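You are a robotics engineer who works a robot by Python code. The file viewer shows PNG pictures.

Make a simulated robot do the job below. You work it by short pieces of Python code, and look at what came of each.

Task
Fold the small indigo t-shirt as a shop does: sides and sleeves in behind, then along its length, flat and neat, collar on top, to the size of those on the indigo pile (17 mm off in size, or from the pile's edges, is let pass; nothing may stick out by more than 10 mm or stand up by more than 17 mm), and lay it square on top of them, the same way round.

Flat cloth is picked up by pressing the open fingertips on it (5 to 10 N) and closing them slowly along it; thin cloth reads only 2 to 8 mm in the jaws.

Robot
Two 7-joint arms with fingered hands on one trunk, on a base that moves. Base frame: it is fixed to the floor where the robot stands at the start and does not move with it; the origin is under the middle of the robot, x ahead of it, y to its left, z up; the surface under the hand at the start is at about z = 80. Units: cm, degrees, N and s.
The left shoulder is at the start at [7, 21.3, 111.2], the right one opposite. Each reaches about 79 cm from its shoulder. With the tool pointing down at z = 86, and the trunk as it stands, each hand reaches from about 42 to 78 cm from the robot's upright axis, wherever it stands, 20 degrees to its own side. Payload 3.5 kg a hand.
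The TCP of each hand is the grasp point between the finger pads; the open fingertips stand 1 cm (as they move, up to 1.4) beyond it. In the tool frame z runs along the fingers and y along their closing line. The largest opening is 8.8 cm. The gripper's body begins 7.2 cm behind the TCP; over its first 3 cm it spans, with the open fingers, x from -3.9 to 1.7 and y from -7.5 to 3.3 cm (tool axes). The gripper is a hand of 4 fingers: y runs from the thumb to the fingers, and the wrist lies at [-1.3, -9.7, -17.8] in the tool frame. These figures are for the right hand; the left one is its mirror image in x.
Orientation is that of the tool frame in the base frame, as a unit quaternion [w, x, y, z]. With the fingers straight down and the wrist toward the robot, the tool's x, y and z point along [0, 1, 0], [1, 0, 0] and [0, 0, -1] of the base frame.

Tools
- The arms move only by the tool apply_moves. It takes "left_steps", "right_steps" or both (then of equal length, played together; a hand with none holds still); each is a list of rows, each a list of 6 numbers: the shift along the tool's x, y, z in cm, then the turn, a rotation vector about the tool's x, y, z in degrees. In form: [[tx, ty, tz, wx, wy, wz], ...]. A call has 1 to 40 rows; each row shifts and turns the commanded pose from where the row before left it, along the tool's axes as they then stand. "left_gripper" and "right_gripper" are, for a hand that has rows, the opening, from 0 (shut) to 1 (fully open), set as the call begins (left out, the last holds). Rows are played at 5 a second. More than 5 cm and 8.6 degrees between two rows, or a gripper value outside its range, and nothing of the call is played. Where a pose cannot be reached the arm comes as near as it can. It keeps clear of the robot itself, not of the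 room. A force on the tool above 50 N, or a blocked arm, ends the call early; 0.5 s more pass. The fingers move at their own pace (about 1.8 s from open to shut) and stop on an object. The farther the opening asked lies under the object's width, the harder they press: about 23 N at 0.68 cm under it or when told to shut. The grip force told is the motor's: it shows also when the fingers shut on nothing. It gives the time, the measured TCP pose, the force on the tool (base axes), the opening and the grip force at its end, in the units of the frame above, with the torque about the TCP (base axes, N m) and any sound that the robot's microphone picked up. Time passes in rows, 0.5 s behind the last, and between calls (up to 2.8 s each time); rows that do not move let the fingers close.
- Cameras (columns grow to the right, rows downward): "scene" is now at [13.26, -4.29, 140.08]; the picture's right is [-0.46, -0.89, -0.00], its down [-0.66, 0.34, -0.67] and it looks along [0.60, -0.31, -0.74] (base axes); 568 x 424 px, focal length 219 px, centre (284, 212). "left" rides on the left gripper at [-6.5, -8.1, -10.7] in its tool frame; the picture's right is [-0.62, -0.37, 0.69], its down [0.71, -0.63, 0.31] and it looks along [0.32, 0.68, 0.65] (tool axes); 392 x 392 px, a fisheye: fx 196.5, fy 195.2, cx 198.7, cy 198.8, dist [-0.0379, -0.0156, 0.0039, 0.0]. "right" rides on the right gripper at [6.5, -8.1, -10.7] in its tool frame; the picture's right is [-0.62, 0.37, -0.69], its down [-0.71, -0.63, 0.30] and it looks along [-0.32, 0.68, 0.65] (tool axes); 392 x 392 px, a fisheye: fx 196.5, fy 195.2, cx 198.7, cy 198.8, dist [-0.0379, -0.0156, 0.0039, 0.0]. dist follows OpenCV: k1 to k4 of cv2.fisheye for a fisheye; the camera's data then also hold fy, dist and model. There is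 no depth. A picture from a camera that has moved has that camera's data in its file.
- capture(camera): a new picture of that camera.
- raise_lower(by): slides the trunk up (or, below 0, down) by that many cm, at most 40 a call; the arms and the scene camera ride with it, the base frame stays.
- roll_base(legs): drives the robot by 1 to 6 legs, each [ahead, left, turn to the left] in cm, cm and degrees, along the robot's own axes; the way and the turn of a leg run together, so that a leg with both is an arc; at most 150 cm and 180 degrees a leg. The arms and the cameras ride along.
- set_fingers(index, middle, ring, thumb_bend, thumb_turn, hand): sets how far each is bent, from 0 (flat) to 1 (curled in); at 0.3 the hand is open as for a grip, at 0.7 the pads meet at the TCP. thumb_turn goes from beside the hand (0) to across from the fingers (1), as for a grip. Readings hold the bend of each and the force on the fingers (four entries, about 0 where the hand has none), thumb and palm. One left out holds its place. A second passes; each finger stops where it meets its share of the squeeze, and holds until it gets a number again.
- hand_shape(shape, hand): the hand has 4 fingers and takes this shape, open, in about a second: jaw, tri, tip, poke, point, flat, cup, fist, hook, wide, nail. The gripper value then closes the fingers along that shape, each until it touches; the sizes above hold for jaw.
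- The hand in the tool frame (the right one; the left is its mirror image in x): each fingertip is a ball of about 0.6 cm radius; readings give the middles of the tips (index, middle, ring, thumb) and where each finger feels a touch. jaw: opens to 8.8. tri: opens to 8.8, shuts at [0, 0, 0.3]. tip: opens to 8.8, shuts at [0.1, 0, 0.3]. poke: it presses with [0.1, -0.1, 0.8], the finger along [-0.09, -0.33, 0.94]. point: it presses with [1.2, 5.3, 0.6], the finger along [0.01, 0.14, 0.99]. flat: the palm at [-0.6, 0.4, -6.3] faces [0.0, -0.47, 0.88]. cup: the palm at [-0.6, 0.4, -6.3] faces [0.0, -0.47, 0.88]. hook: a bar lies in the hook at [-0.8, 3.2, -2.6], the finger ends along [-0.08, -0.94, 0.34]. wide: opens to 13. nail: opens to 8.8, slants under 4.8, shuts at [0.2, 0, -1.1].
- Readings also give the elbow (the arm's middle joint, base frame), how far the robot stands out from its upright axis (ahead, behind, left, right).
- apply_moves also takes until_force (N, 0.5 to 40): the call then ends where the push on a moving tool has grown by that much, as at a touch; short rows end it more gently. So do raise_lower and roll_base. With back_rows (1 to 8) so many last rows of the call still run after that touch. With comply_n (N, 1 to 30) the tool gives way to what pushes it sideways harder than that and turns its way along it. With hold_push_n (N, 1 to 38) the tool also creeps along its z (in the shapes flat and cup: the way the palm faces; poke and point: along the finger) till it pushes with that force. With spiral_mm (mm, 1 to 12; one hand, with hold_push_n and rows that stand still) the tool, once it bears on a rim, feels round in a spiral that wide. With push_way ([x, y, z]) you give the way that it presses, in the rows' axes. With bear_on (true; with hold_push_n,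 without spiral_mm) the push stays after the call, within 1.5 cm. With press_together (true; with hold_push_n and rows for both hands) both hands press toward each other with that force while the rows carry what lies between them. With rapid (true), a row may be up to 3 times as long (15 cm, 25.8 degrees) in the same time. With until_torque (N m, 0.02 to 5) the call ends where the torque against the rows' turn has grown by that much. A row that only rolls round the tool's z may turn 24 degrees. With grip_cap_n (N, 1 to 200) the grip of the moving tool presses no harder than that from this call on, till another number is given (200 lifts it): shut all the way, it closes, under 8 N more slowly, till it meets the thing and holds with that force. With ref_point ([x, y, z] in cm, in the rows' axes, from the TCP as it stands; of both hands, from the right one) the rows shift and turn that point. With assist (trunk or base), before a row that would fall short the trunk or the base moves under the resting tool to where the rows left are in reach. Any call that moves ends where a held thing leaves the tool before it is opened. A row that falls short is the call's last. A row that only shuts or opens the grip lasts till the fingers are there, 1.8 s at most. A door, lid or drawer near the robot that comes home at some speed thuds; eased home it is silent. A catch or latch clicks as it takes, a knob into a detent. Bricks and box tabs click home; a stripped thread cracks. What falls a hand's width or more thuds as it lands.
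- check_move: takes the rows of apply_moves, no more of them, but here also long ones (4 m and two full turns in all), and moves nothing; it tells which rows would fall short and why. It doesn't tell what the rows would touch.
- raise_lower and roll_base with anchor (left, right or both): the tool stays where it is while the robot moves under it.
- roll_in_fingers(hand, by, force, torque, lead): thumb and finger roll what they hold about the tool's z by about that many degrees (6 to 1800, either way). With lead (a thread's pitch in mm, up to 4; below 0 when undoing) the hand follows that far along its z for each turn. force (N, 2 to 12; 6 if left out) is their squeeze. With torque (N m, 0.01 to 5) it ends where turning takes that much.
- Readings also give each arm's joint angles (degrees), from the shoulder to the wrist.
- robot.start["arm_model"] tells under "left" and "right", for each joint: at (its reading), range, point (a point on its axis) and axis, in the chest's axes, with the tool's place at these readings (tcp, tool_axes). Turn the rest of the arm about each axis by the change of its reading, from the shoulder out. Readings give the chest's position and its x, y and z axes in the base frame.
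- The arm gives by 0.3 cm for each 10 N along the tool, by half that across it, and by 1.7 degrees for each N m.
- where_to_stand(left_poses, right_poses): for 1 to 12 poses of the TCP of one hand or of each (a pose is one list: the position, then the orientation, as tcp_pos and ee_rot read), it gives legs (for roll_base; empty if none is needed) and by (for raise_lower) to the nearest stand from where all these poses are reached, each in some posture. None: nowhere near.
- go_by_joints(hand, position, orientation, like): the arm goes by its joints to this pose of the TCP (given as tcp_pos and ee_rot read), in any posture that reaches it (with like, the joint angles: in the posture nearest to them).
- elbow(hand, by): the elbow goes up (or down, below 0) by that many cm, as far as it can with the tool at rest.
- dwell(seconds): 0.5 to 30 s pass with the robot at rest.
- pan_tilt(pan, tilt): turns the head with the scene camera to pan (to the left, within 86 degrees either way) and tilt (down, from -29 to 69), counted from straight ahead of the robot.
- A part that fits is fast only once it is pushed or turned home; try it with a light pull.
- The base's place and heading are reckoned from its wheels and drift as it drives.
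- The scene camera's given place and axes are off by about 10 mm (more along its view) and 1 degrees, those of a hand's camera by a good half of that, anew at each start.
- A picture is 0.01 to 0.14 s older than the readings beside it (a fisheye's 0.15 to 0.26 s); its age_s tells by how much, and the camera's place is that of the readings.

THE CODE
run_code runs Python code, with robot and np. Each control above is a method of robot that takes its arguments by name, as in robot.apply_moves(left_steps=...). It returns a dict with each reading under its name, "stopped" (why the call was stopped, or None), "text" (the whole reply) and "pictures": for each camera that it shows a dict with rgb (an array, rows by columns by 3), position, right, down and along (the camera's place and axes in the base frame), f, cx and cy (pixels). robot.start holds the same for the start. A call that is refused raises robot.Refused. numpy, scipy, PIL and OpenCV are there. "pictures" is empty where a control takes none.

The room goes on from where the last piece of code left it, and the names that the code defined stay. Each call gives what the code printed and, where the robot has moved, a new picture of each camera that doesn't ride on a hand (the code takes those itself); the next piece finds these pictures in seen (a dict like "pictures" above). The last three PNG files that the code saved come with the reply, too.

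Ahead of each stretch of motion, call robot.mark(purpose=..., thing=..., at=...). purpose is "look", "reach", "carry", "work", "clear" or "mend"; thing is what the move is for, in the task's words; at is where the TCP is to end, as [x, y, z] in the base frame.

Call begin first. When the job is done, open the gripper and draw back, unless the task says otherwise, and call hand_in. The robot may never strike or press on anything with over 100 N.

Request:
begin()

```text
The code runs in /workdir/runs/start0.
time_s: 0.0
left_tcp_pos: [46.58, -7.63, 110.42]
left_ee_rot: [-0.001, 0.707, 0.707, 0.0]
left_ft_force: [-1.1, -0.5, 0.0]
left_wrist_torque: [0.0, 0.03, 0.01]
left_opening: 8.75
left_finger_force: 0.0
left_shape: jaw
left_bend: [0.3, 0.3, 0.3, 0.3, 0.97]
left_finger forces: [0.0, 0.0, 0.0, 0.0, 0.0, 0.0]
left_fingertips: [[-0.54, 4.93, 0.22], [0.88, 4.96, 0.19], [2.35, 4.96, 0.0], [0.1, -4.93, 0.04]]
left_joint angles: [150.1, -7.5, 66.7, 88.7, 64.0, -23.4, 6.9]
left_elbow: [22.13, 14.88, 135.37]
right_tcp_pos: [37.4, -44.44, 110.44]
right_ee_rot: [-0.002, 0.707, 0.707, 0.0]
right_ft_force: [-0.3, 0.2, -0.8]
right_wrist_torque: [-0.01, -0.01, 0.0]
right_opening: 8.75
right_finger_force: 0.1
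right_shape: jaw
right_bend: [0.3, 0.3, 0.3, 0.3, 0.97]
right_finger forces: [0.1, 0.0, 0.0, 0.0, 0.1, 0.0]
right_fingertips: [[0.46, 4.89, 0.22], [-0.87, 5.08, 0.25], [-2.29, 5.01, 0.03], [0.05, -4.97, 0.09]]
right_joint angles: [161.7, -1.1, -73.3, 112.9, -61.6, -25.8, -23.2]
right_elbow: [17.1, -23.26, 139.01]
trunk travel left (down, up): [-67.5, 16.5]
robot x, y, heading: [0.5, -0.09, 0.1]
stands out: [52.9, 26.5, 27.1, 50.4]
chest position: [0.16, -0.19, 111.23]
chest axes: [[1.0, 0.0, -0.0023], [0.0, 1.0, 0.0015], [0.0023, -0.0015, 1.0]]
head pan, tilt: [-27.2, 47.7]
at 0 s; pictures: scene
```

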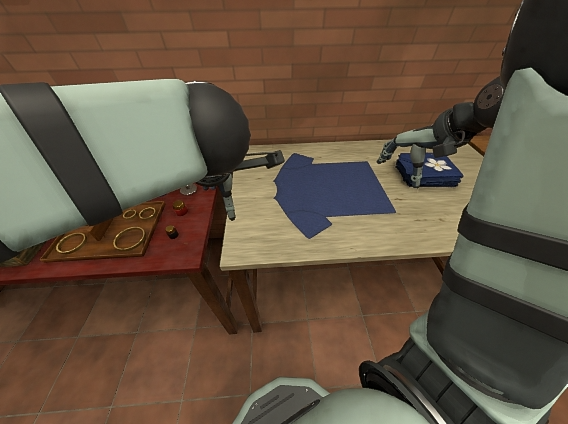

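```python
from PIL import Image
import cv2, json
print(robot.start.keys())
print(robot.start['arm_model'])
def save(p,name,scale=2,crop=None):
    im=Image.fromarray(p['rgb'])
    if crop: im=im.crop(crop)
    im=im.resize((int(im.width*scale),int(im.height*scale)),Image.LANCZOS); im.save(name)
P={}
for c in ['scene','left','right']:
    r=robot.capture(camera=c)
    P[c]=r['pictures'][c]
    print(c,{k:v for k,v in P[c].items() if k!='rgb'})
save(P['scene'],'s.png',4,(210,120,510,290))
save(P['left'],'l.png',2.5)
save(P['right'],'r.png',2.5)
```

```text
dict_keys(['stopped', 'text', 'time_s', 'left_tcp_pos', 'left_ee_rot', 'left_ft_force', 'left_wrist_torque', 'left_opening', 'left_finger_force', 'left_shape', 'left_bend', 'left_finger forces', 'left_fingertips', 'left_joint angles', 'left_elbow', 'right_tcp_pos', 'right_ee_rot', 'right_ft_force', 'right_wrist_torque', 'right_opening', 'right_finger_force', 'right_shape', 'right_bend', 'right_finger forces', 'right_fingertips', 'right_joint angles', 'right_elbow', 'trunk travel left (down, up)', 'robot x, y, heading', 'stands out', 'chest position', 'chest axes', 'head pan, tilt', 'pictures', 'arm_model'])
{'left': {'at': [150.11, -7.55, 66.72, 88.69, 64.01, -23.4, 6.94], 'range': [[-66.0, 170.0], [-23.0, 147.0], [-147.0, 147.0], [2.0, 144.0], [-84.0, 84.0], [-115.0, 115.0], [-172.0, 172.0]], 'point': [[6.75, 14.71, 0.01], [6.75, 21.46, 0.0], [11.1, 20.3, 7.62], [22.09, 14.98, 24.53], [30.01, -5.58, 20.84], [36.3, -5.94, 17.28], [39.62, -5.94, 12.9]], 'axis': [[0.0, -1.0, 0.0015], [-0.8681, 0.0007, 0.4964], [-0.4921, 0.13, -0.8608], [0.8232, 0.3911, -0.4115], [0.4855, -0.1092, 0.8674], [-0.0962, -0.9928, -0.0711], [-0.6046, 0.0015, 0.7965]], 'slides': [False, False, False, False, False, False, False], 'tcp': [46.05, -7.23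, -0.46], 'tool_axes': [[0.0, 1.0, -0.0019], [1.0, 0.0, 0.0035], [0.0035, -0.0019, -1.0]]}, 'right': {'at': [161.65, -1.1, -73.34, 112.87, -61.57, -25.8, -23.22], 'range': [[-66.0, 170.0], [-23.0, 147.0], [-147.0, 147.0], [2.0, 144.0], [-84.0, 84.0], [-115.0, 115.0], [-172.0, 172.0]], 'point': [[6.75, -14.37, 0.05], [6.75, -21.12, 0.06], [9.51, -20.94, 8.47], [16.77, -23.28, 27.88], [20.9, -44.04, 20.71], [27.14, -45.29, 17.28], [30.47, -45.3, 12.9]], 'axis': [[0.0, -1.0, 0.0015], [0.9499, -0.0005, -0.3126], [0.3126, 0.0207, 0.9497], [0.9083, 0.2861, -0.3052], [-0.3961, 0.3532, -0.8476], [-0.3139, -0.9195, -0.2365], [0.6046, -0.0015, -0.7966]], 'slides': [False, False, False, False, False, False, False], 'tcp': [36.89, -44.06, -0.47], 'tool_axes': [[-0.0002, 1.0, -0.0021], [1.0, 0.0002, 0.0034], [0.0034, -0.0021, -1.0]]}}
scene {'position': array([ 13.26,  -4.29, 140.08]), 'right': array([-4.573e-01, -8.893e-01, -3.000e-04]), 'down': array([-0.6591,  0.3391, -0.6713]), 'along': array([ 0.5971, -0.3068, -0.7412]), 'f': 219.3, 'cx': 284.0, 'cy': 212.0, 'age_s': 0.048}
left {'position': array([ 38.3 , -14.18, 121.1 ]), 'right': array([-0.3701, -0.6192, -0.6926]), 'down': array([-0.6309,  0.7148, -0.302 ]), 'along': array([ 0.682 ,  0.3252, -0.655 ]), 'f': 196.5, 'cx': 198.7, 'cy': 198.8, 'fy': 195.2, 'dist': array([-0.0379, -0.0156,  0.0039,  0.    ]), 'model': 'fisheye', 'age_s': 0.227}
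right {'position': array([ 29.21, -37.94, 121.02]), 'right': array([ 0.3688, -0.6203,  0.6923]), 'down': array([-0.6313, -0.7137, -0.3032]), 'along': array([ 0.6822, -0.3253, -0.6549]), 'f': 196.5, 'cx': 198.7, 'cy': 198.8, 'fy': 195.2, 'dist': array([-0.0379, -0.0156,  0.0039,  0.    ]), 'model': 'fisheye', 'age_s': 0.236}
at 0 s; pictures: s.png, l.png, r.png
```

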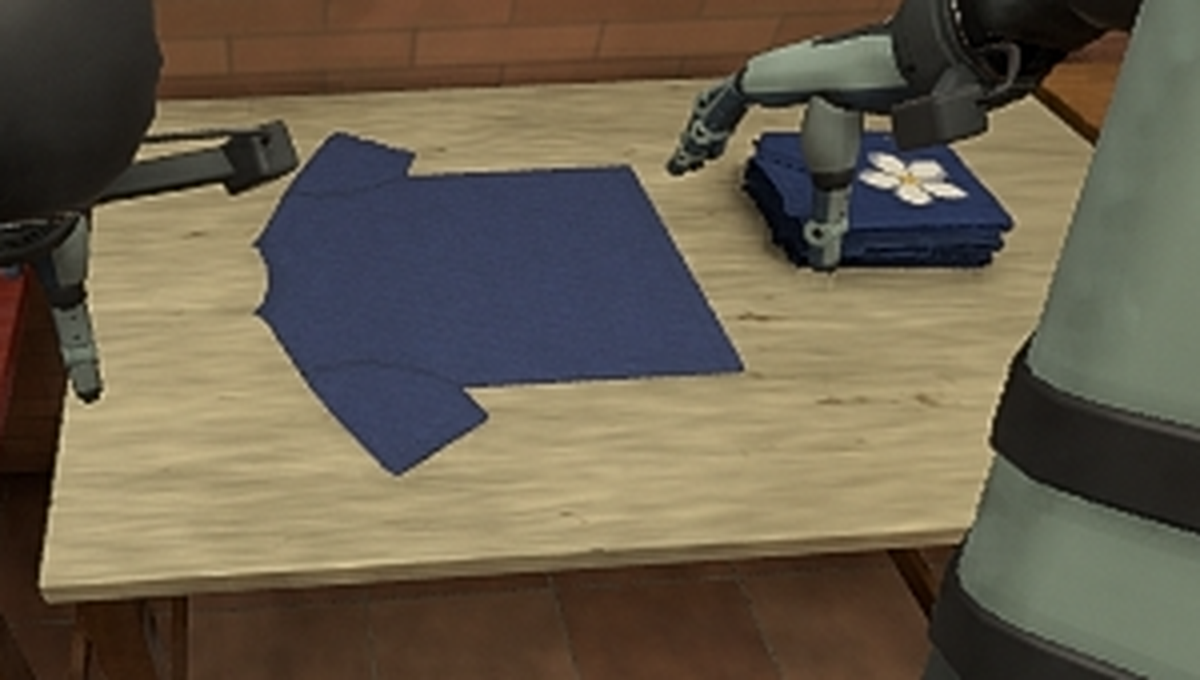

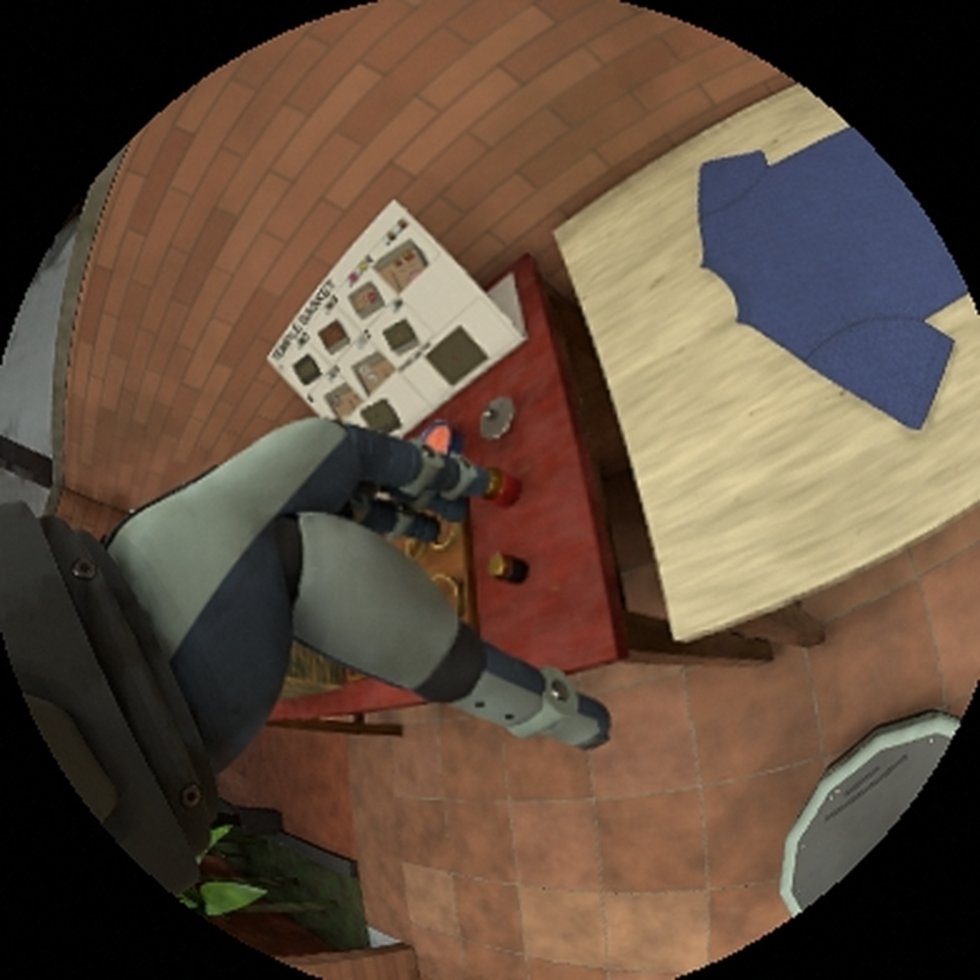

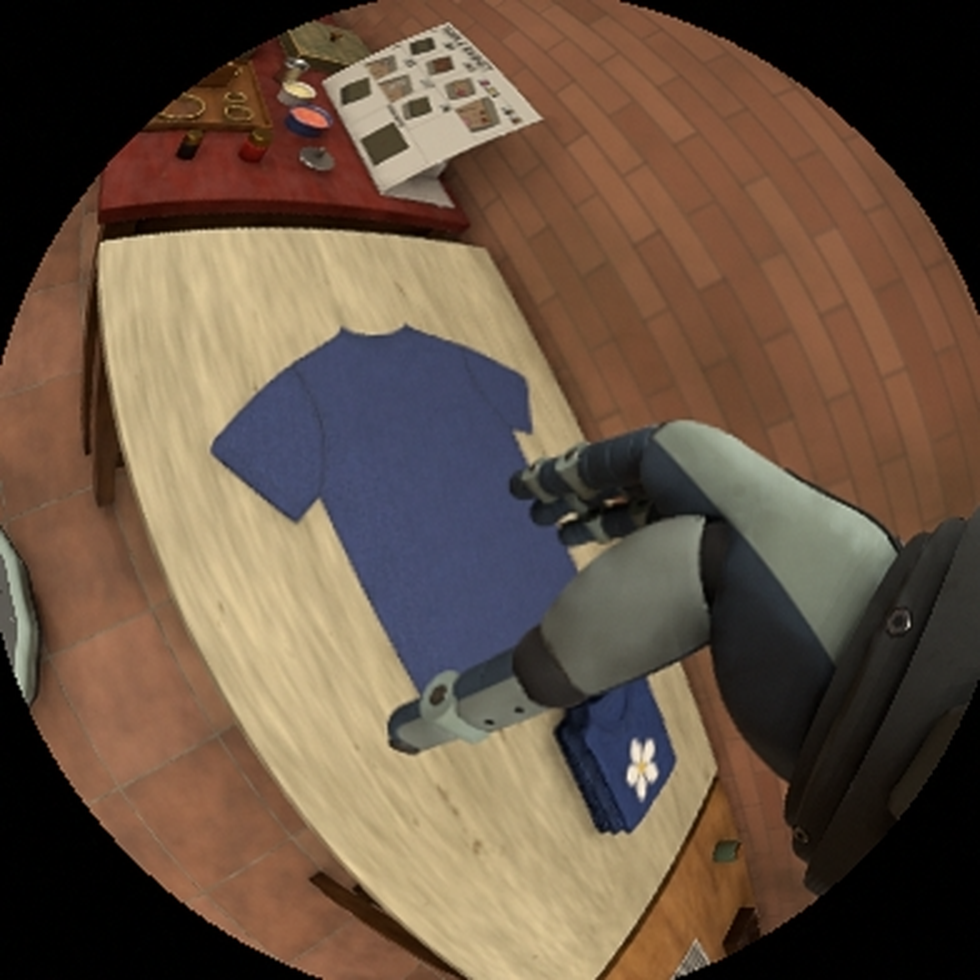

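```python
from scipy.spatial.transform import Rotation as Rot
def proj(p,X):
    X=np.asarray(X,float); d=X-p['position']
    x=d@p['right']; y=d@p['down']; z=d@p['along']
    if p.get('model')=='fisheye':
        r=np.hypot(x,y)+1e-9; th=np.arctan2(r,z); k=p['dist']
        td=th*(1+k[0]*th**2+k[1]*th**4+k[2]*th**6+k[3]*th**8)
        return np.stack([p['cx']+p['f']*td*x/r,p['cy']+p['fy']*td*y/r],-1)
    z=np.where(z>1e-3,z,1e-3)
    return np.stack([p['cx']+p['f']*x/z,p['cy']+p['f']*y/z],-1)
def ray(p,u,v):
    if p.get('model')=='fisheye':
        a=(u-p['cx'])/p['f']; b=(v-p['cy'])/p['fy']; td=np.hypot(a,b)+1e-9; th=td; k=p['dist']
        for i in range(20): th=td/(1+k[0]*th**2+k[1]*th**4+k[2]*th**6+k[3]*th**8)
        d=np.sin(th)*(a/td*p['right']+b/td*p['down'])+np.cos(th)*p['along']
    else:
        d=(u-p['cx'])/p['f']*p['right']+(v-p['cy'])/p['f']*p['down']+p['along']
    return d/np.linalg.norm(d)
def hit(p,u,v,z=80):
    d=ray(p,u,v); return p['position']+d*(z-p['position'][2])/d[2]
def tri(obs):
    A=np.zeros((3,3));b=np.zeros(3)
    for p,u,v in obs:
        d=ray(p,u,v);M=np.eye(3)-np.outer(d,d);A+=M;b+=M@p['position']
    X=np.linalg.solve(A,b)
    return X,[np.round(proj(p,X)-[u,v],1) for p,u,v in obs]
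def ortho(p,name,xr=(20,110),yr=(-110,10),z=80,s=9,grid=5,org=None,ang=0,pts=None,gain=1.0):
    # x up, y left ; frame org, ang
    xs=np.arange(xr[1],xr[0],-1/s); ys=np.arange(yr[1],yr[0],-1/s)
    Y,X=np.meshgrid(ys,xs)
    c,sn=np.cos(np.radians(ang)),np.sin(np.radians(ang)); o=np.zeros(2) if org is None else org
    W=np.stack([o[0]+c*X-sn*Y,o[1]+sn*X+c*Y,np.full_like(X,z)],-1)
    uv=proj(p,W).astype(np.float32)
    im=cv2.remap(p['rgb'],uv[...,0],uv[...,1],cv2.INTER_CUBIC)
    if gain!=1.0: im=(255*(im/255.)**(1/gain)).astype(np.uint8)
    raw=im.copy()
    if grid:
        ov=im.copy()
        for x in np.arange(np.ceil(xr[0]/grid)*grid,xr[1],grid):
            r=int(round((xr[1]-x)*s)); cv2.line(ov,(0,r),(im.shape[1],r),(255,255,255),1); cv2.putText(im,'%g'%x,(2,r-2),0,0.4,(255,0,0),1);cv2.putText(ov,'%g'%x,(2,r-2),0,0.4,(255,0,0),1)
        for y in np.arange(np.ceil(yr[0]/grid)*grid,yr[1],grid):
            q=int(round((yr[1]-y)*s)); cv2.line(ov,(q,0),(q,im.shape[0]),(255,255,255),1); cv2.putText(im,'%g'%y,(q+2,12),0,0.4,(255,0,0),1);cv2.putText(ov,'%g'%y,(q+2,12),0,0.4,(255,0,0),1)
        im=cv2.addWeighted(ov,0.25,im,0.75,0)
    if pts is not None:
        for q in pts: cv2.circle(im,(int((yr[1]-q[1])*s),int((xr[1]-q[0])*s)),3,(255,0,0),-1)
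    if name: Image.fromarray(im).save(name)
    return raw
S=P['scene'];L=P['left'];R=P['right']
def sc(x,y): return (S,210+x/4-0.5,120+y/4-0.5)
def lc(x,y): return (L,x/2.5-.5,y/2.5-.5)
def rc(x,y): return (R,x/2.5-.5,y/2.5-.5)
feat={'nearsleeve_top':[sc(397,475),lc(919,430),rc(211,447)],'nearsleeve_bot':[sc(489,416),lc(954,340),rc(298,522)],
'near_pit':[sc(466,386),lc(925,319),rc(321,497)],'neck_near':[sc(256,313),lc(737,320),rc(343,326)],'neck_far':[sc(253,244),lc(702,265),rc(407,324)],
'farsl_top':[sc(336,131),lc(700,164),rc(527,377)],'farsl_bot':[sc(416,153),lc(764,151),rc(532,431)],'far_pit':[sc(409,177),lc(769,167),rc(514,432)],
'tabcorner':[sc(41,585),lc(674,638),rc(101,241)],'flower':[sc(908,178),rc(643,767)]}
for k,o in feat.items():
    X,e=tri(o);print(k,X.round(1),e,[hit(*a).round(1)[:2] for a in o])
ortho(S,'s.png');ortho(R,'r.png');ortho(L,'l.png')
```

```text
nearsleeve_top [ 48.1 -31.1  79.7] [array([-1. , -1.1]), array([ 0.3, -0.1]), array([-1. ,  1.6])] [array([ 47.4, -31.1]), array([ 48.1, -31. ]), array([ 48.4, -31.1])]
nearsleeve_bot [ 49.7 -41.9  79.6] [array([-0.5, -0.8]), array([0.1, 0.2]), array([-0.7,  1.1])] [array([ 49.1, -41.6]), array([ 49.6, -41.7]), array([ 49.8, -41.8])]
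near_pit [ 53.5 -42.   79.7] [array([-0.7, -0.6]), array([0.4, 0.1]), array([-0.4,  0.9])] [array([ 52.9, -41.8]), array([ 53.5, -41.7]), array([ 53.6, -41.9])]
neck_near [ 71.5 -29.2  79.5] [array([-0.6, -1.2]), array([0.8, 0.5]), array([-0.7,  0.7])] [array([ 70.3, -28.9]), array([ 71.4, -29. ]), array([ 71.4, -29.3])]
neck_far [ 81.5 -33.7  79.2] [array([-0.3, -1. ]), array([0.7, 0.5]), array([-0.4,  0.4])] [array([ 79.9, -33.2]), array([ 81. , -33.4]), array([ 80.7, -33.8])]
farsl_top [ 96.5 -52.   79.2] [array([-0.7, -0.6]), array([ 0.8, -0.1]), array([-0.4,  0.3])] [array([ 94.7, -51.4]), array([ 95.7, -51.1]), array([ 95.5, -51.8])]
farsl_bot [ 86.  -57.2  80.5] [array([-0.3, -0.5]), array([ 0.3, -0. ]), array([-0.4,  0.3])] [array([ 86.2, -57.6]), array([ 86.8, -57.7]), array([ 87. , -57.5])]
far_pit [ 85.  -55.7  78.5] [array([-0.5, -0.9]), array([0.7, 0.2]), array([-0.5,  0.4])] [array([ 82.5, -54.3]), array([ 83.7, -54.3]), array([ 83.4, -55.2])]
tabcorner [52.3 -1.6 78.9] [array([-1. , -1.3]), array([ 0.8, -0.1]), array([-1.,  1.])] [array([51. , -1.8]), array([52.1, -1.8]), array([52.1, -2.4])]
flower [  56.2 -105.7   79.8] [array([ 0.1, -0.1]), array([-0.1, -0.1])] [array([  56. , -105.3]), array([  56.1, -105.5])]
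at 0 s; pictures: s.png, r.png, l.png
```

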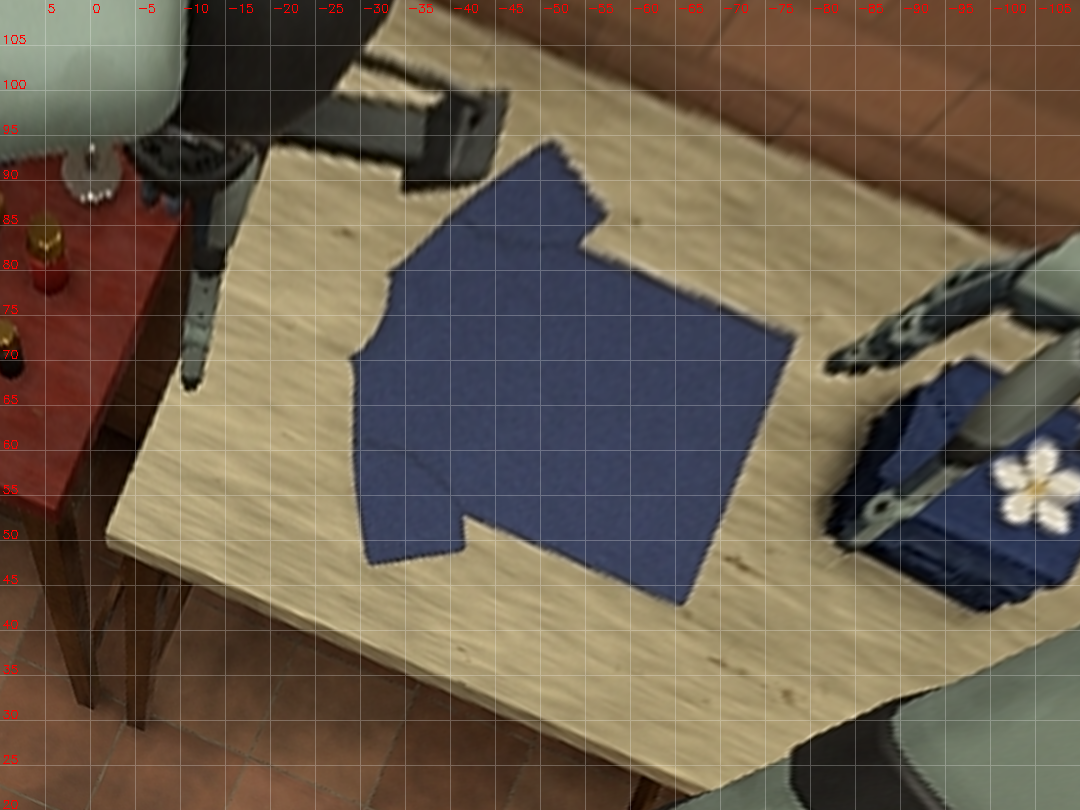

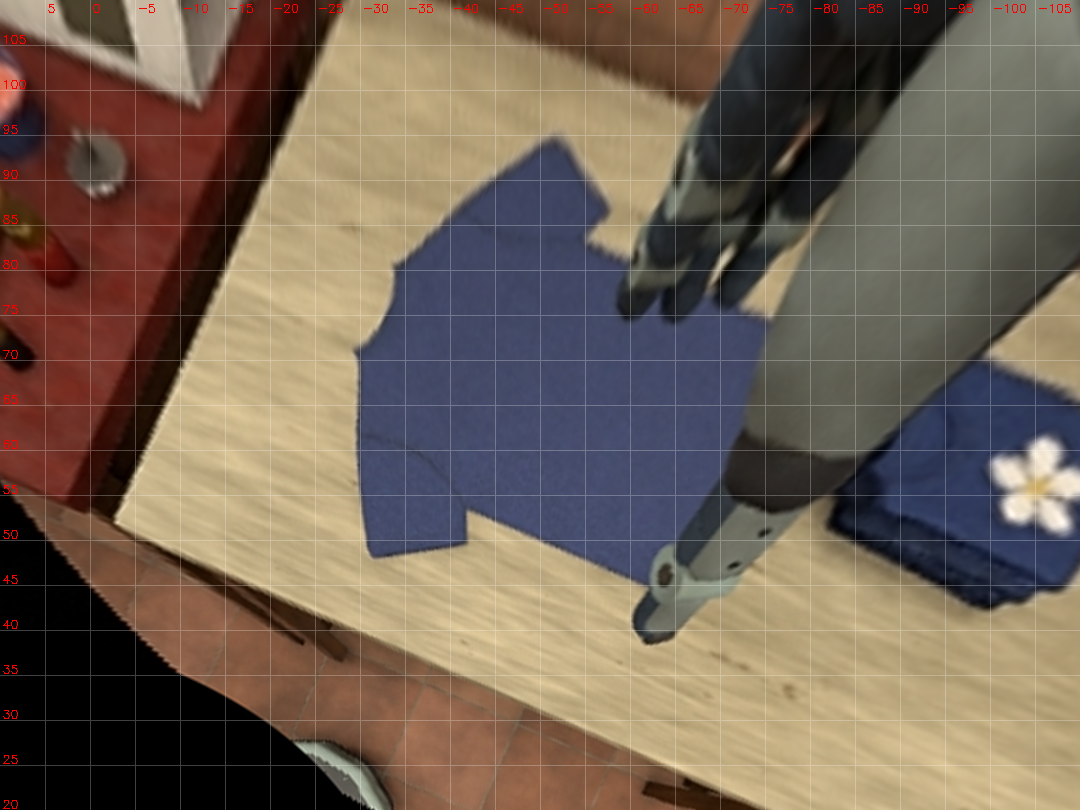

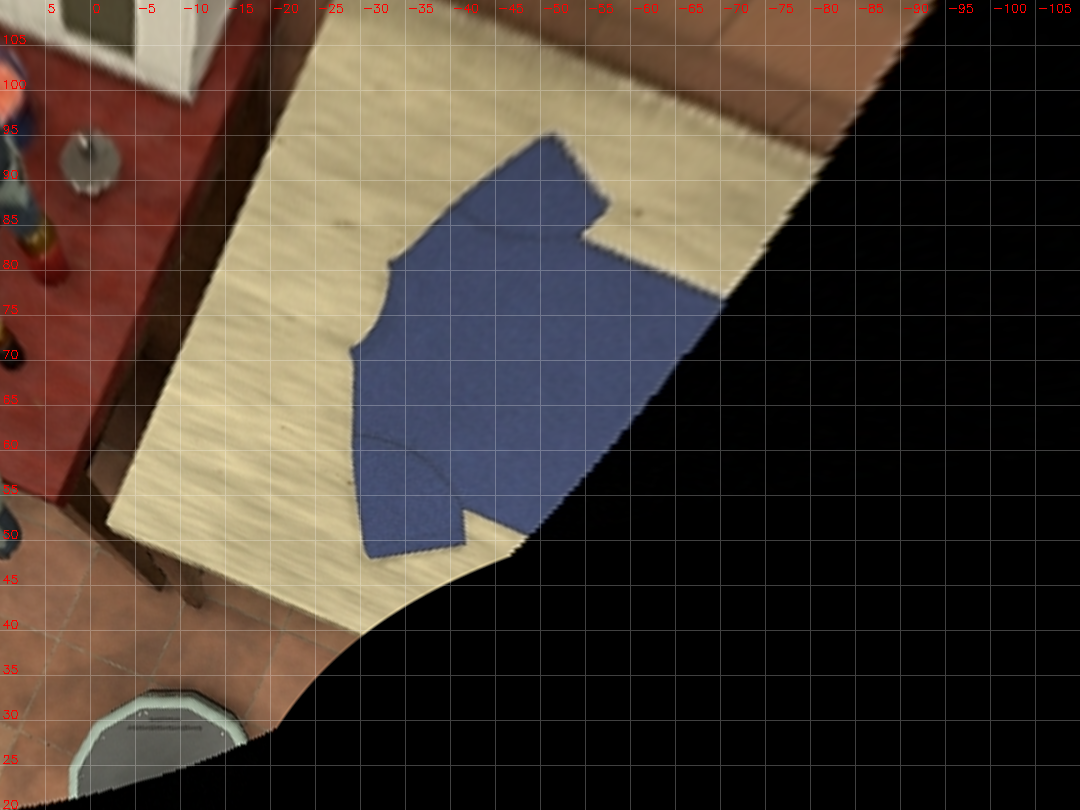

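```python
save(S,'s.png',12,(385,140,475,200))
save(R,'r.png',12,(210,260,290,345))
ortho(S,'o.png',xr=(40,115),yr=(-100,30),z=79.8,ang=-22.5,s=9,gain=1.3);
```

```text
at 0 s; pictures: s.png, r.png, o.png
```

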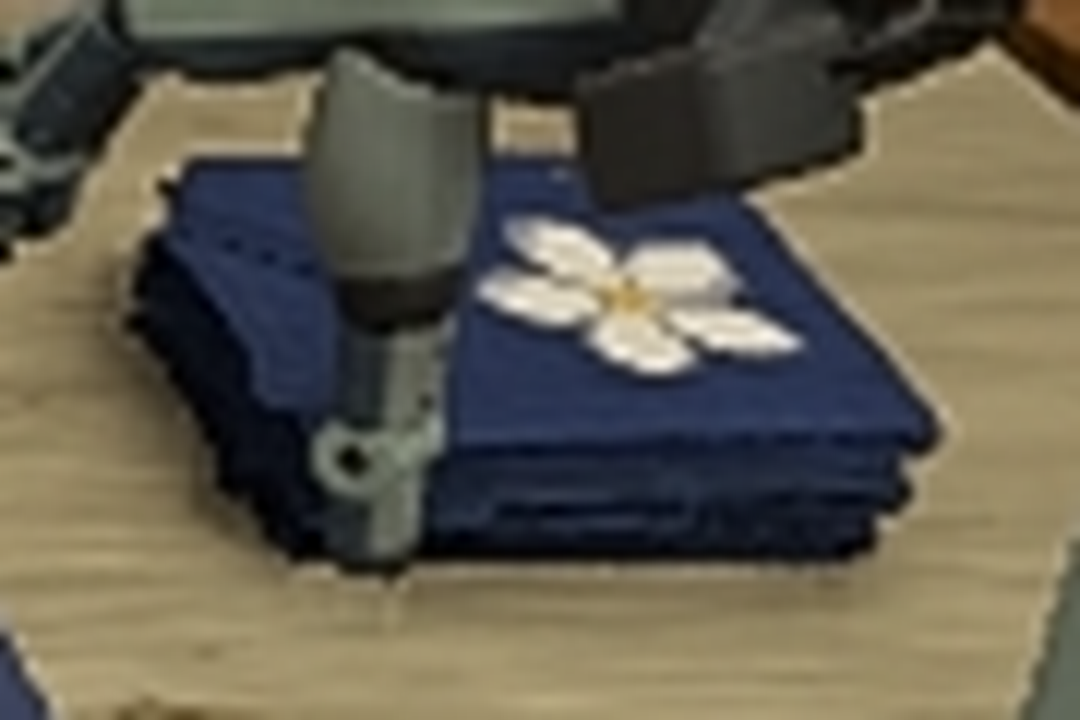

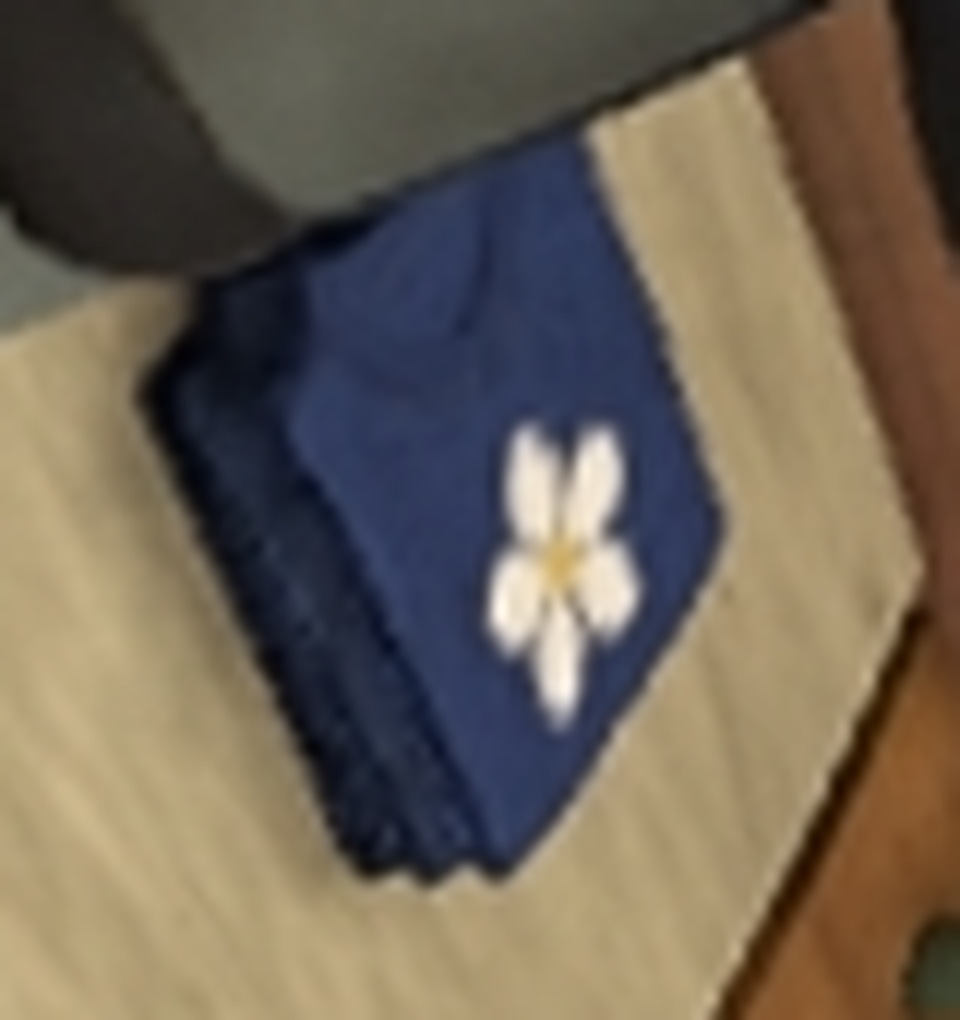

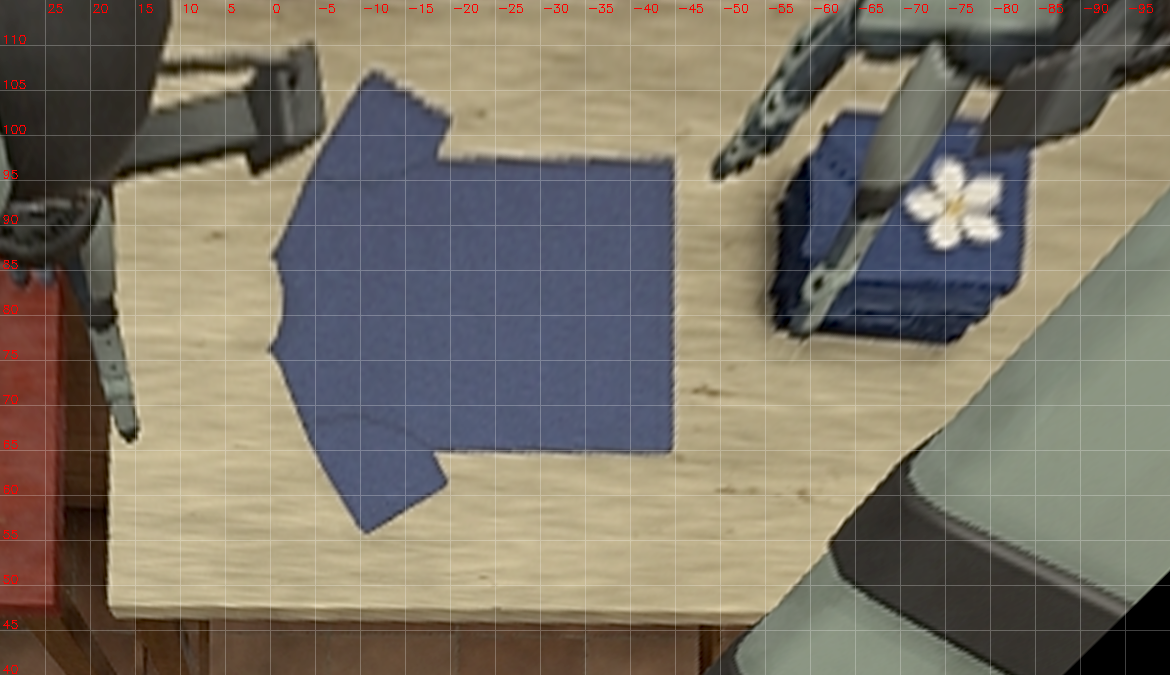

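```python
from scipy.optimize import least_squares
AM=robot.start['arm_model']
def fk(h,q,full=False):
    m=AM[h]; Rm=np.eye(3); t=np.zeros(3); pts=[]
    for i in range(7):
        a=np.array(m['axis'][i]); a/=np.linalg.norm(a); p=np.array(m['point'][i])
        pts.append(Rm@p+t)
        Ri=Rot.from_rotvec(a*np.radians(q[i]-m['at'][i])).as_matrix()
        t=Rm@(p-Ri@p)+t; Rm=Rm@Ri
    pos=Rm@np.array(m['tcp'])+t; Rt=Rm@np.array(m['tool_axes']).T
    return (pos,Rt,pts) if full else (pos,Rt)
def ik(h,pos,Rt,q0=None,n=1):
    m=AM[h]; rg=np.array(m['range']); best=[]
    rs=np.random.RandomState(0)
    for k in range(n):
        qi=np.array(m['at'] if q0 is None else q0,float) if k==0 else rs.uniform(rg[:,0],rg[:,1])
        qi=np.clip(qi,rg[:,0]+2.1,rg[:,1]-2.1)
        def f(q):
            p,Rr=fk(h,q); return np.r_[p-pos,np.degrees(Rot.from_matrix(Rr@Rt.T).as_rotvec())*0.3,(q-qi)*0.002]
        s=least_squares(f,qi,bounds=(rg[:,0]+2,rg[:,1]-2),max_nfev=60)
        best.append((np.linalg.norm(s.fun[:6]),s.x))
    best.sort(key=lambda a:a[0]); return best[0]
R0=np.array([[0,1,0],[1,0,0],[0,0,-1.]]).T
def Rz(a): return Rot.from_euler('z',a,degrees=True).as_matrix()
def Ry(a): return Rot.from_euler('y',a,degrees=True).as_matrix()
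def Rx(a): return Rot.from_euler('x',a,degrees=True).as_matrix()
def tool(yaw=0,pitch=0,roll=0):
    # pitch>0: fingers point forward (away from wrist side); yaw about z
    return Rz(yaw)@Ry(-pitch)@Rx(roll)@R0
import time
t0=time.time()
for zc in [111.2,120,104]:
  for pitch in [0,-25,25]:
    out=[]
    for x in [30,35,40,50,60,70,75,80,85]:
        e,q=ik('right',np.array([x,-14,80.7-zc]),tool(0,pitch))
        out.append('%d:%.1f'%(x,e))
    print(zc,pitch,out)
print(time.time()-t0)
for x in [35,50,65,75]:
    e,q=ik('right',np.array([x,-14,80.7-111.2]),tool(0,0)); print(x,q.round(0),np.round(fk('right',q,True)[2][3],0))
def quat(Rm):
    q=Rot.from_matrix(Rm).as_quat(); return [float(q[3]),float(q[0]),float(q[1]),float(q[2])]
TA=-22.5
def T2B(p): return Rz(TA)@np.array(p,float)
def pose(p,Rm): return list(map(float,T2B(p)))+quat(Rz(TA)@Rm)
r=robot.where_to_stand(left_poses=[pose([59,-13,80.7],tool()),pose([103,-14,80.7],tool())],right_poses=[pose([66,-42,80.7],tool()),pose([96,-42,80.7],tool())])
print(r['text'])
```

```text
111.2 0 ['30:4.3', '35:1.0', '40:0.0', '50:0.0', '60:0.0', '70:0.0', '75:0.8', '80:4.6', '85:8.6']
111.2 -25 ['30:0.0', '35:0.0', '40:0.0', '50:0.0', '60:0.0', '70:2.6', '75:5.9', '80:9.4', '85:13.0']
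111.2 25 ['30:4.1', '35:1.6', '40:0.0', '50:0.0', '60:0.0', '70:0.0', '75:0.0', '80:0.9', '85:5.5']
120 0 ['30:0.0', '35:0.0', '40:0.0', '50:0.0', '60:0.0', '70:0.0', '75:2.8', '80:6.8', '85:10.9']
120 -25 ['30:0.0', '35:0.0', '40:0.0', '50:0.0', '60:0.0', '70:4.1', '75:7.5', '80:11.1', '85:14.8']
120 25 ['30:1.5', '35:0.0', '40:0.0', '50:0.0', '60:0.0', '70:0.0', '75:0.0', '80:4.2', '85:8.6']
104 0 ['30:6.3', '35:3.2', '40:0.0', '50:0.0', '60:0.0', '70:0.0', '75:0.0', '80:3.6', '85:7.5']
104 -25 ['30:1.1', '35:0.0', '40:0.0', '50:0.0', '60:0.0', '70:2.1', '75:5.4', '80:8.7', '85:12.3']
104 25 ['30:9.4', '35:6.7', '40:3.1', '50:0.0', '60:0.0', '70:0.0', '75:0.0', '80:0.0', '85:3.7']
9.759578466415405
35 [102.  22.  56. 142.  82.  46.  34.] [ 35. -30.   4.]
50 [128. -21.  -3. 115.  -4.  25.  19.] [ 30. -11.  15.]
65 [110. -21. -22.  73. -15.  -0.  26.] [ 34. -12.   7.]
75 [ 83.  -6.  -7.  11.  -0. -33.   9.] [ 36. -18.  -6.]
legs: [[30.0, -52.5, 0.0], [0.0, 0.0, -30.0]]
by: 10.0
at 0 s; pictures: scene
```

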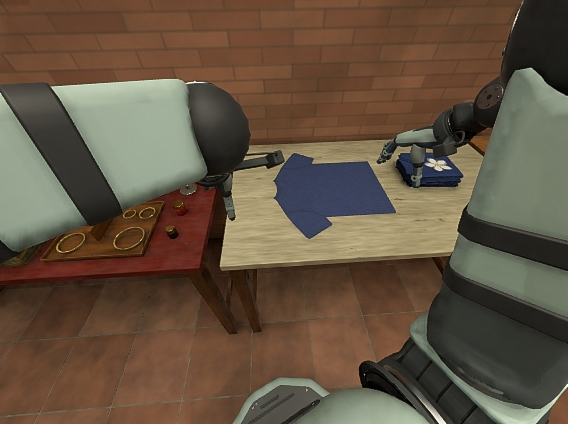

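```python
ortho(R,'r.png',xr=(-30,110),yr=(-130,40),z=0,ang=-22.5,s=5,grid=10,gain=1.3);
ortho(S,'s.png',xr=(-30,110),yr=(-130,40),z=0,ang=-22.5,s=5,grid=10,gain=1.3);
def B2T(p): return Rz(-TA)@np.array(p,float)
for u,v in [(270,380),(300,380),(330,390),(360,397),(380,410)]:
    print(u,v,hit(S,u,v,80).round(1),np.hypot(*hit(S,u,v,80)[:2]).round(1))
def s12(x,y): return (S,385+x/12-.5,140+y/12-.5)
def r12(x,y): return (R,210+x/12-.5,260+y/12-.5)
for z in [84,85,86]:
    print(z,[B2T(hit(*a,z))[:2].round(1) for a in [s12(940,430),s12(190,158),s12(255,400),s12(165,238),r12(500,880),r12(728,525),r12(288,415)]])
print([B2T(hit(*a,79.8))[:2].round(1) for a in [s12(870,558),s12(285,560),r12(365,885),r12(138,395)]])
```

```text
270 380 [19.1 -3.8 80. ] 19.4
300 380 [16.1 -9.6 80. ] 18.7
330 390 [ 11.7 -14.5  80. ] 18.6
360 397 [  7.9 -19.4  80. ] 20.9
380 410 [  4.4 -21.7  80. ] 22.1
84 [array([ 78.6, -77.1]), array([ 96.6, -59. ]), array([ 82.1, -54.8]), array([ 91.6, -55.8]), array([ 78.3, -76.8]), array([ 96.1, -78.3]), array([ 79.4, -57.2])]
85 [array([ 77.4, -75.7]), array([ 95.1, -57.9]), array([ 80.8, -53.8]), array([ 90.2, -54.8]), array([ 77.3, -75.4]), array([ 94.6, -76.9]), array([ 78.4, -56.3])]
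86 [array([ 76.3, -74.3]), array([ 93.6, -56.9]), array([ 79.6, -52.8]), array([ 88.8, -53.8]), array([ 76.3, -74. ]), array([ 93.2, -75.4]), array([ 77.4, -55.4])]
[array([ 76.9, -76.2]), array([ 78.5, -55.9]), array([ 77.3, -76.5]), array([ 79. , -56.1])]
at 0 s; pictures: r.png, s.png
```

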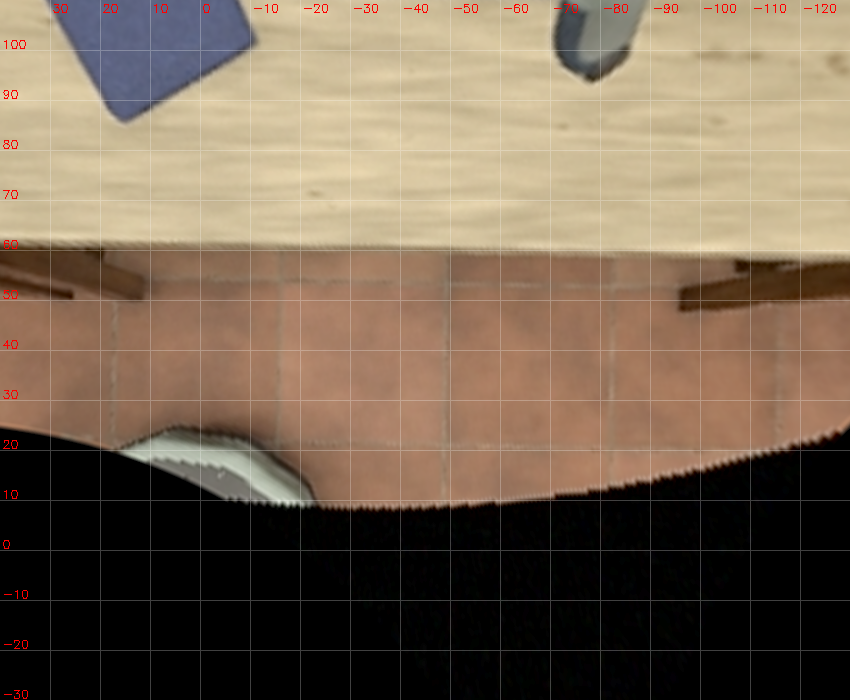

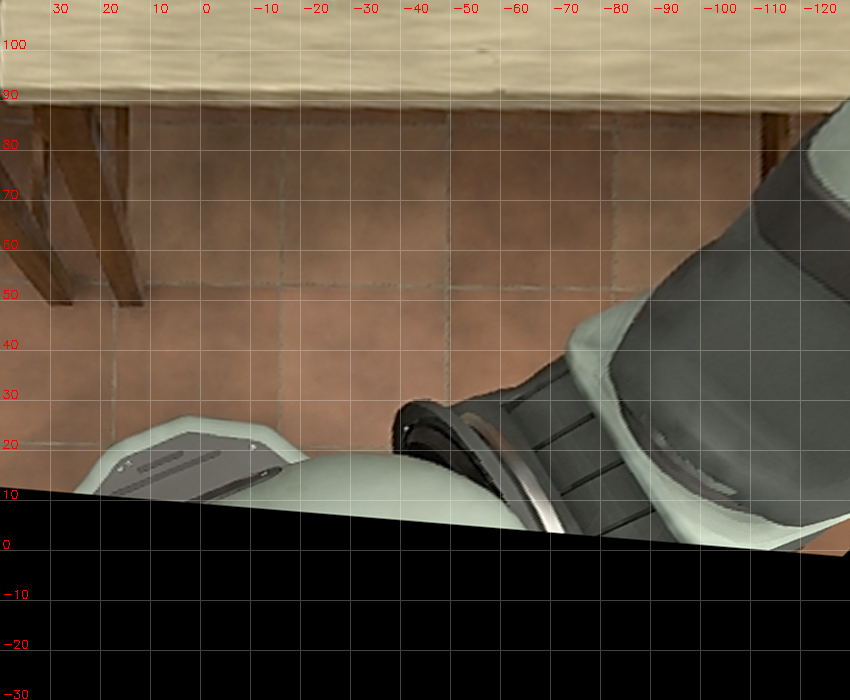

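```python
ST=dict(robot.start)
def upd(r):
    global ST
    for k,v in r.items():
        if k!='pictures': ST[k]=v
    return r
def drive_to(u,v,hd=0,**kw):
    x,y,h=ST['robot x, y, heading']; tgt=T2B([u,v,0]); th=TA+hd-h
    d=Rz(-h-th/2)@(tgt-np.array([x,y,0])); a=np.radians(th/2)
    if abs(a)>1e-4: d=d/(np.sin(a)/a)
    return upd(robot.roll_base(legs=[[float(d[0]),float(d[1]),float(th)]],**kw))
robot.mark(purpose='reach',thing='small indigo t-shirt',at=list(map(float,T2B([59,-13,81]))))
r=drive_to(19,-28)
print(r['text'])
r=upd(robot.pan_tilt(pan=-8,tilt=52))
print(B2T(list(ST['robot x, y, heading'][:2])+[0]))
def cap(cs=('scene','left','right')):
    return {c:robot.capture(camera=c)['pictures'][c] for c in cs}
P1=cap()
save(P1['left'],'l.png',2.5);save(P1['right'],'r.png',2.5)
```

```text
time_s: 2.8
left_tcp_pos: [46.21, -58.68, 110.29]
left_ee_rot: [-0.002, 0.834, 0.552, 0.001]
left_ft_force: [0.7, 0.0, -0.7]
left_wrist_torque: [-0.01, 0.01, -0.03]
left_opening: 8.75
left_finger_force: 0.0
left_shape: jaw
left_bend: [0.3, 0.3, 0.3, 0.3, 0.97]
left_finger forces: [0.1, 0.0, 0.0, 0.1, 0.1, 0.1]
left_fingertips: [[-0.54, 4.93, 0.22], [0.88, 4.96, 0.19], [2.35, 4.96, 0.0], [0.1, -4.93, 0.04]]
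left_joint angles: [150.1, -7.7, 66.7, 88.5, 64.0, -23.5, 6.8]
left_elbow: [32.57, -28.24, 135.45]
right_tcp_pos: [23.45, -89.04, 110.32]
right_ee_rot: [-0.002, 0.834, 0.552, 0.001]
right_ft_force: [-0.7, 0.7, -0.1]
right_wrist_torque: [0.03, 0.01, -0.01]
right_opening: 8.75
right_finger_force: 0.1
right_shape: jaw
right_bend: [0.3, 0.3, 0.3, 0.3, 0.97]
right_finger forces: [0.0, 0.1, 0.1, 0.1, 0.0, 0.0]
right_fingertips: [[0.46, 4.89, 0.22], [-0.87, 5.08, 0.25], [-2.29, 5.01, 0.03], [0.05, -4.97, 0.09]]
right_joint angles: [161.6, -0.9, -73.3, 112.7, -61.6, -25.9, -23.1]
right_elbow: [13.14, -61.7, 138.99]
trunk travel left (down, up): [-67.5, 16.5]
robot x, y, heading: [6.11, -33.22, -22.8]
stands out: [53.0, 26.5, 27.0, 50.6]
chest position: [6.42, -33.77, 111.1]
chest axes: [[0.9204, -0.3909, -0.0027], [0.3909, 0.9204, 0.0028], [0.0014, -0.0036, 1.0]]
head pan, tilt: [-27.2, 47.7]
[ 18.35764757 -28.3530823    0.        ]
at 4 s; pictures: scene, l.png, r.png
```

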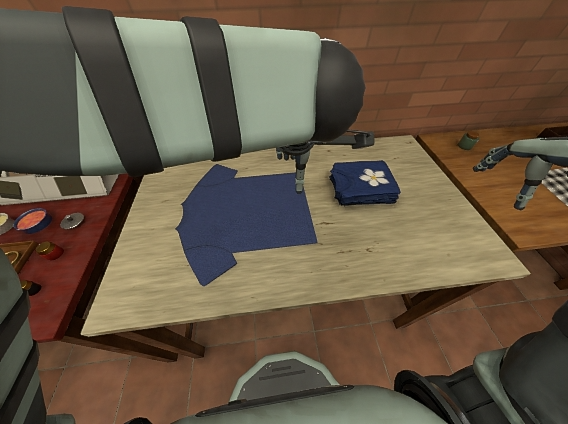

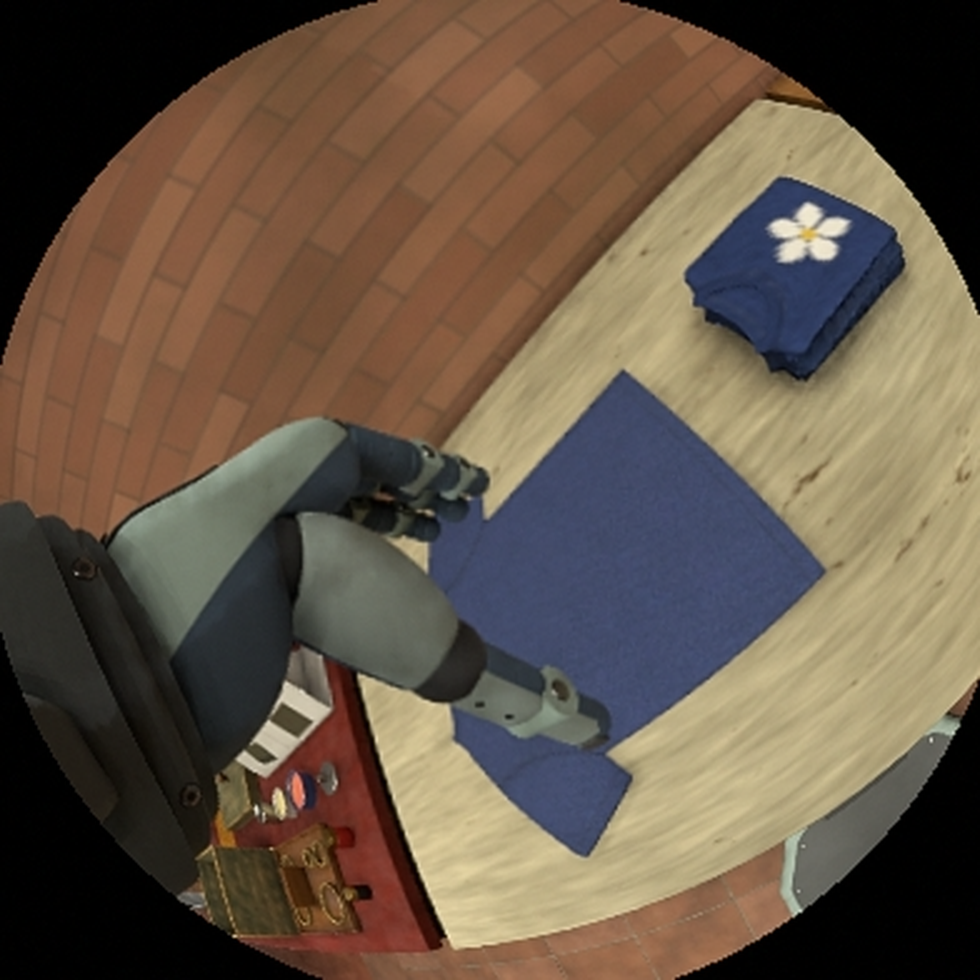

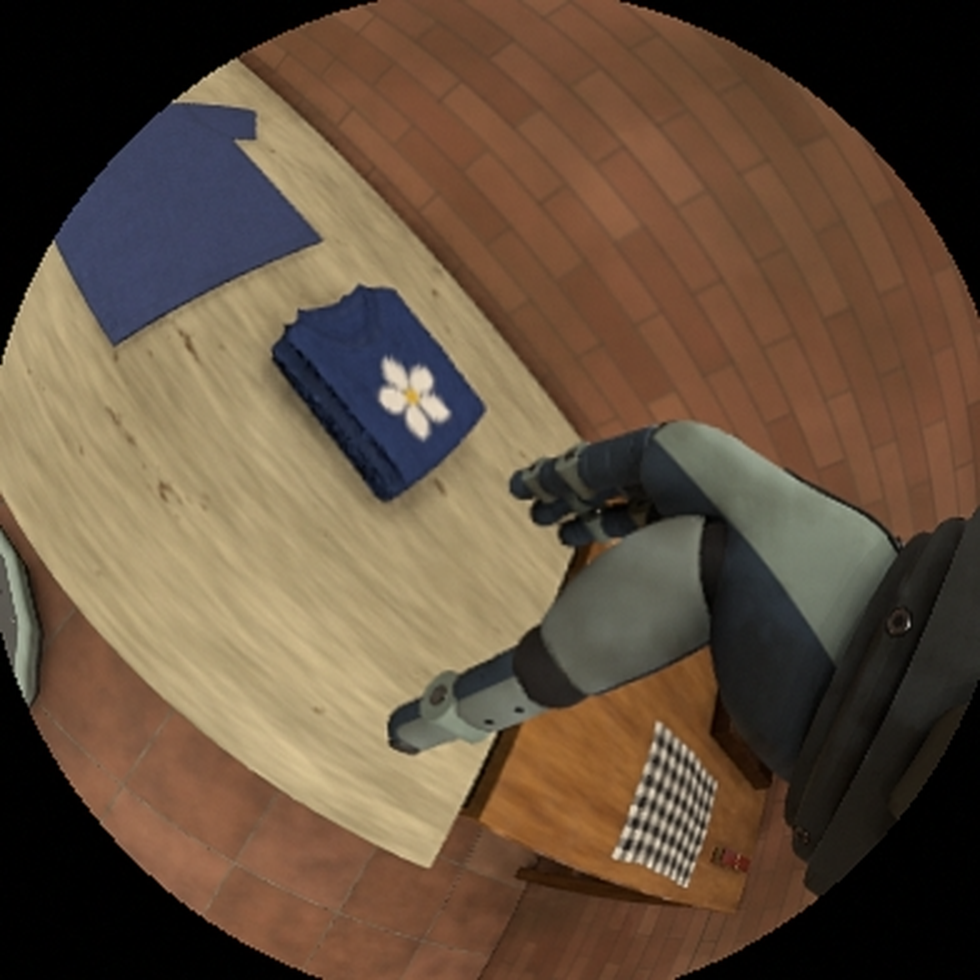

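```python
def zoom(p,name,box,s,gamma=1.0,step=10):
    im=p['rgb'][box[1]:box[3],box[0]:box[2]]
    im=(255*(im/255.)**(1/gamma)).astype(np.uint8)
    im=cv2.resize(im,None,fx=s,fy=s,interpolation=cv2.INTER_CUBIC)
    Image.fromarray(im).save(name)
zoom(P1['left'],'l.png',(265,60,375,160),10,1.6)
zoom(P1['right'],'r.png',(100,105,205,210),10,1.6)
zoom(P1['scene'],'s.png',(320,150,410,215),12,1.6)
```

```text
at 4 s; pictures: l.png, r.png, s.png
```

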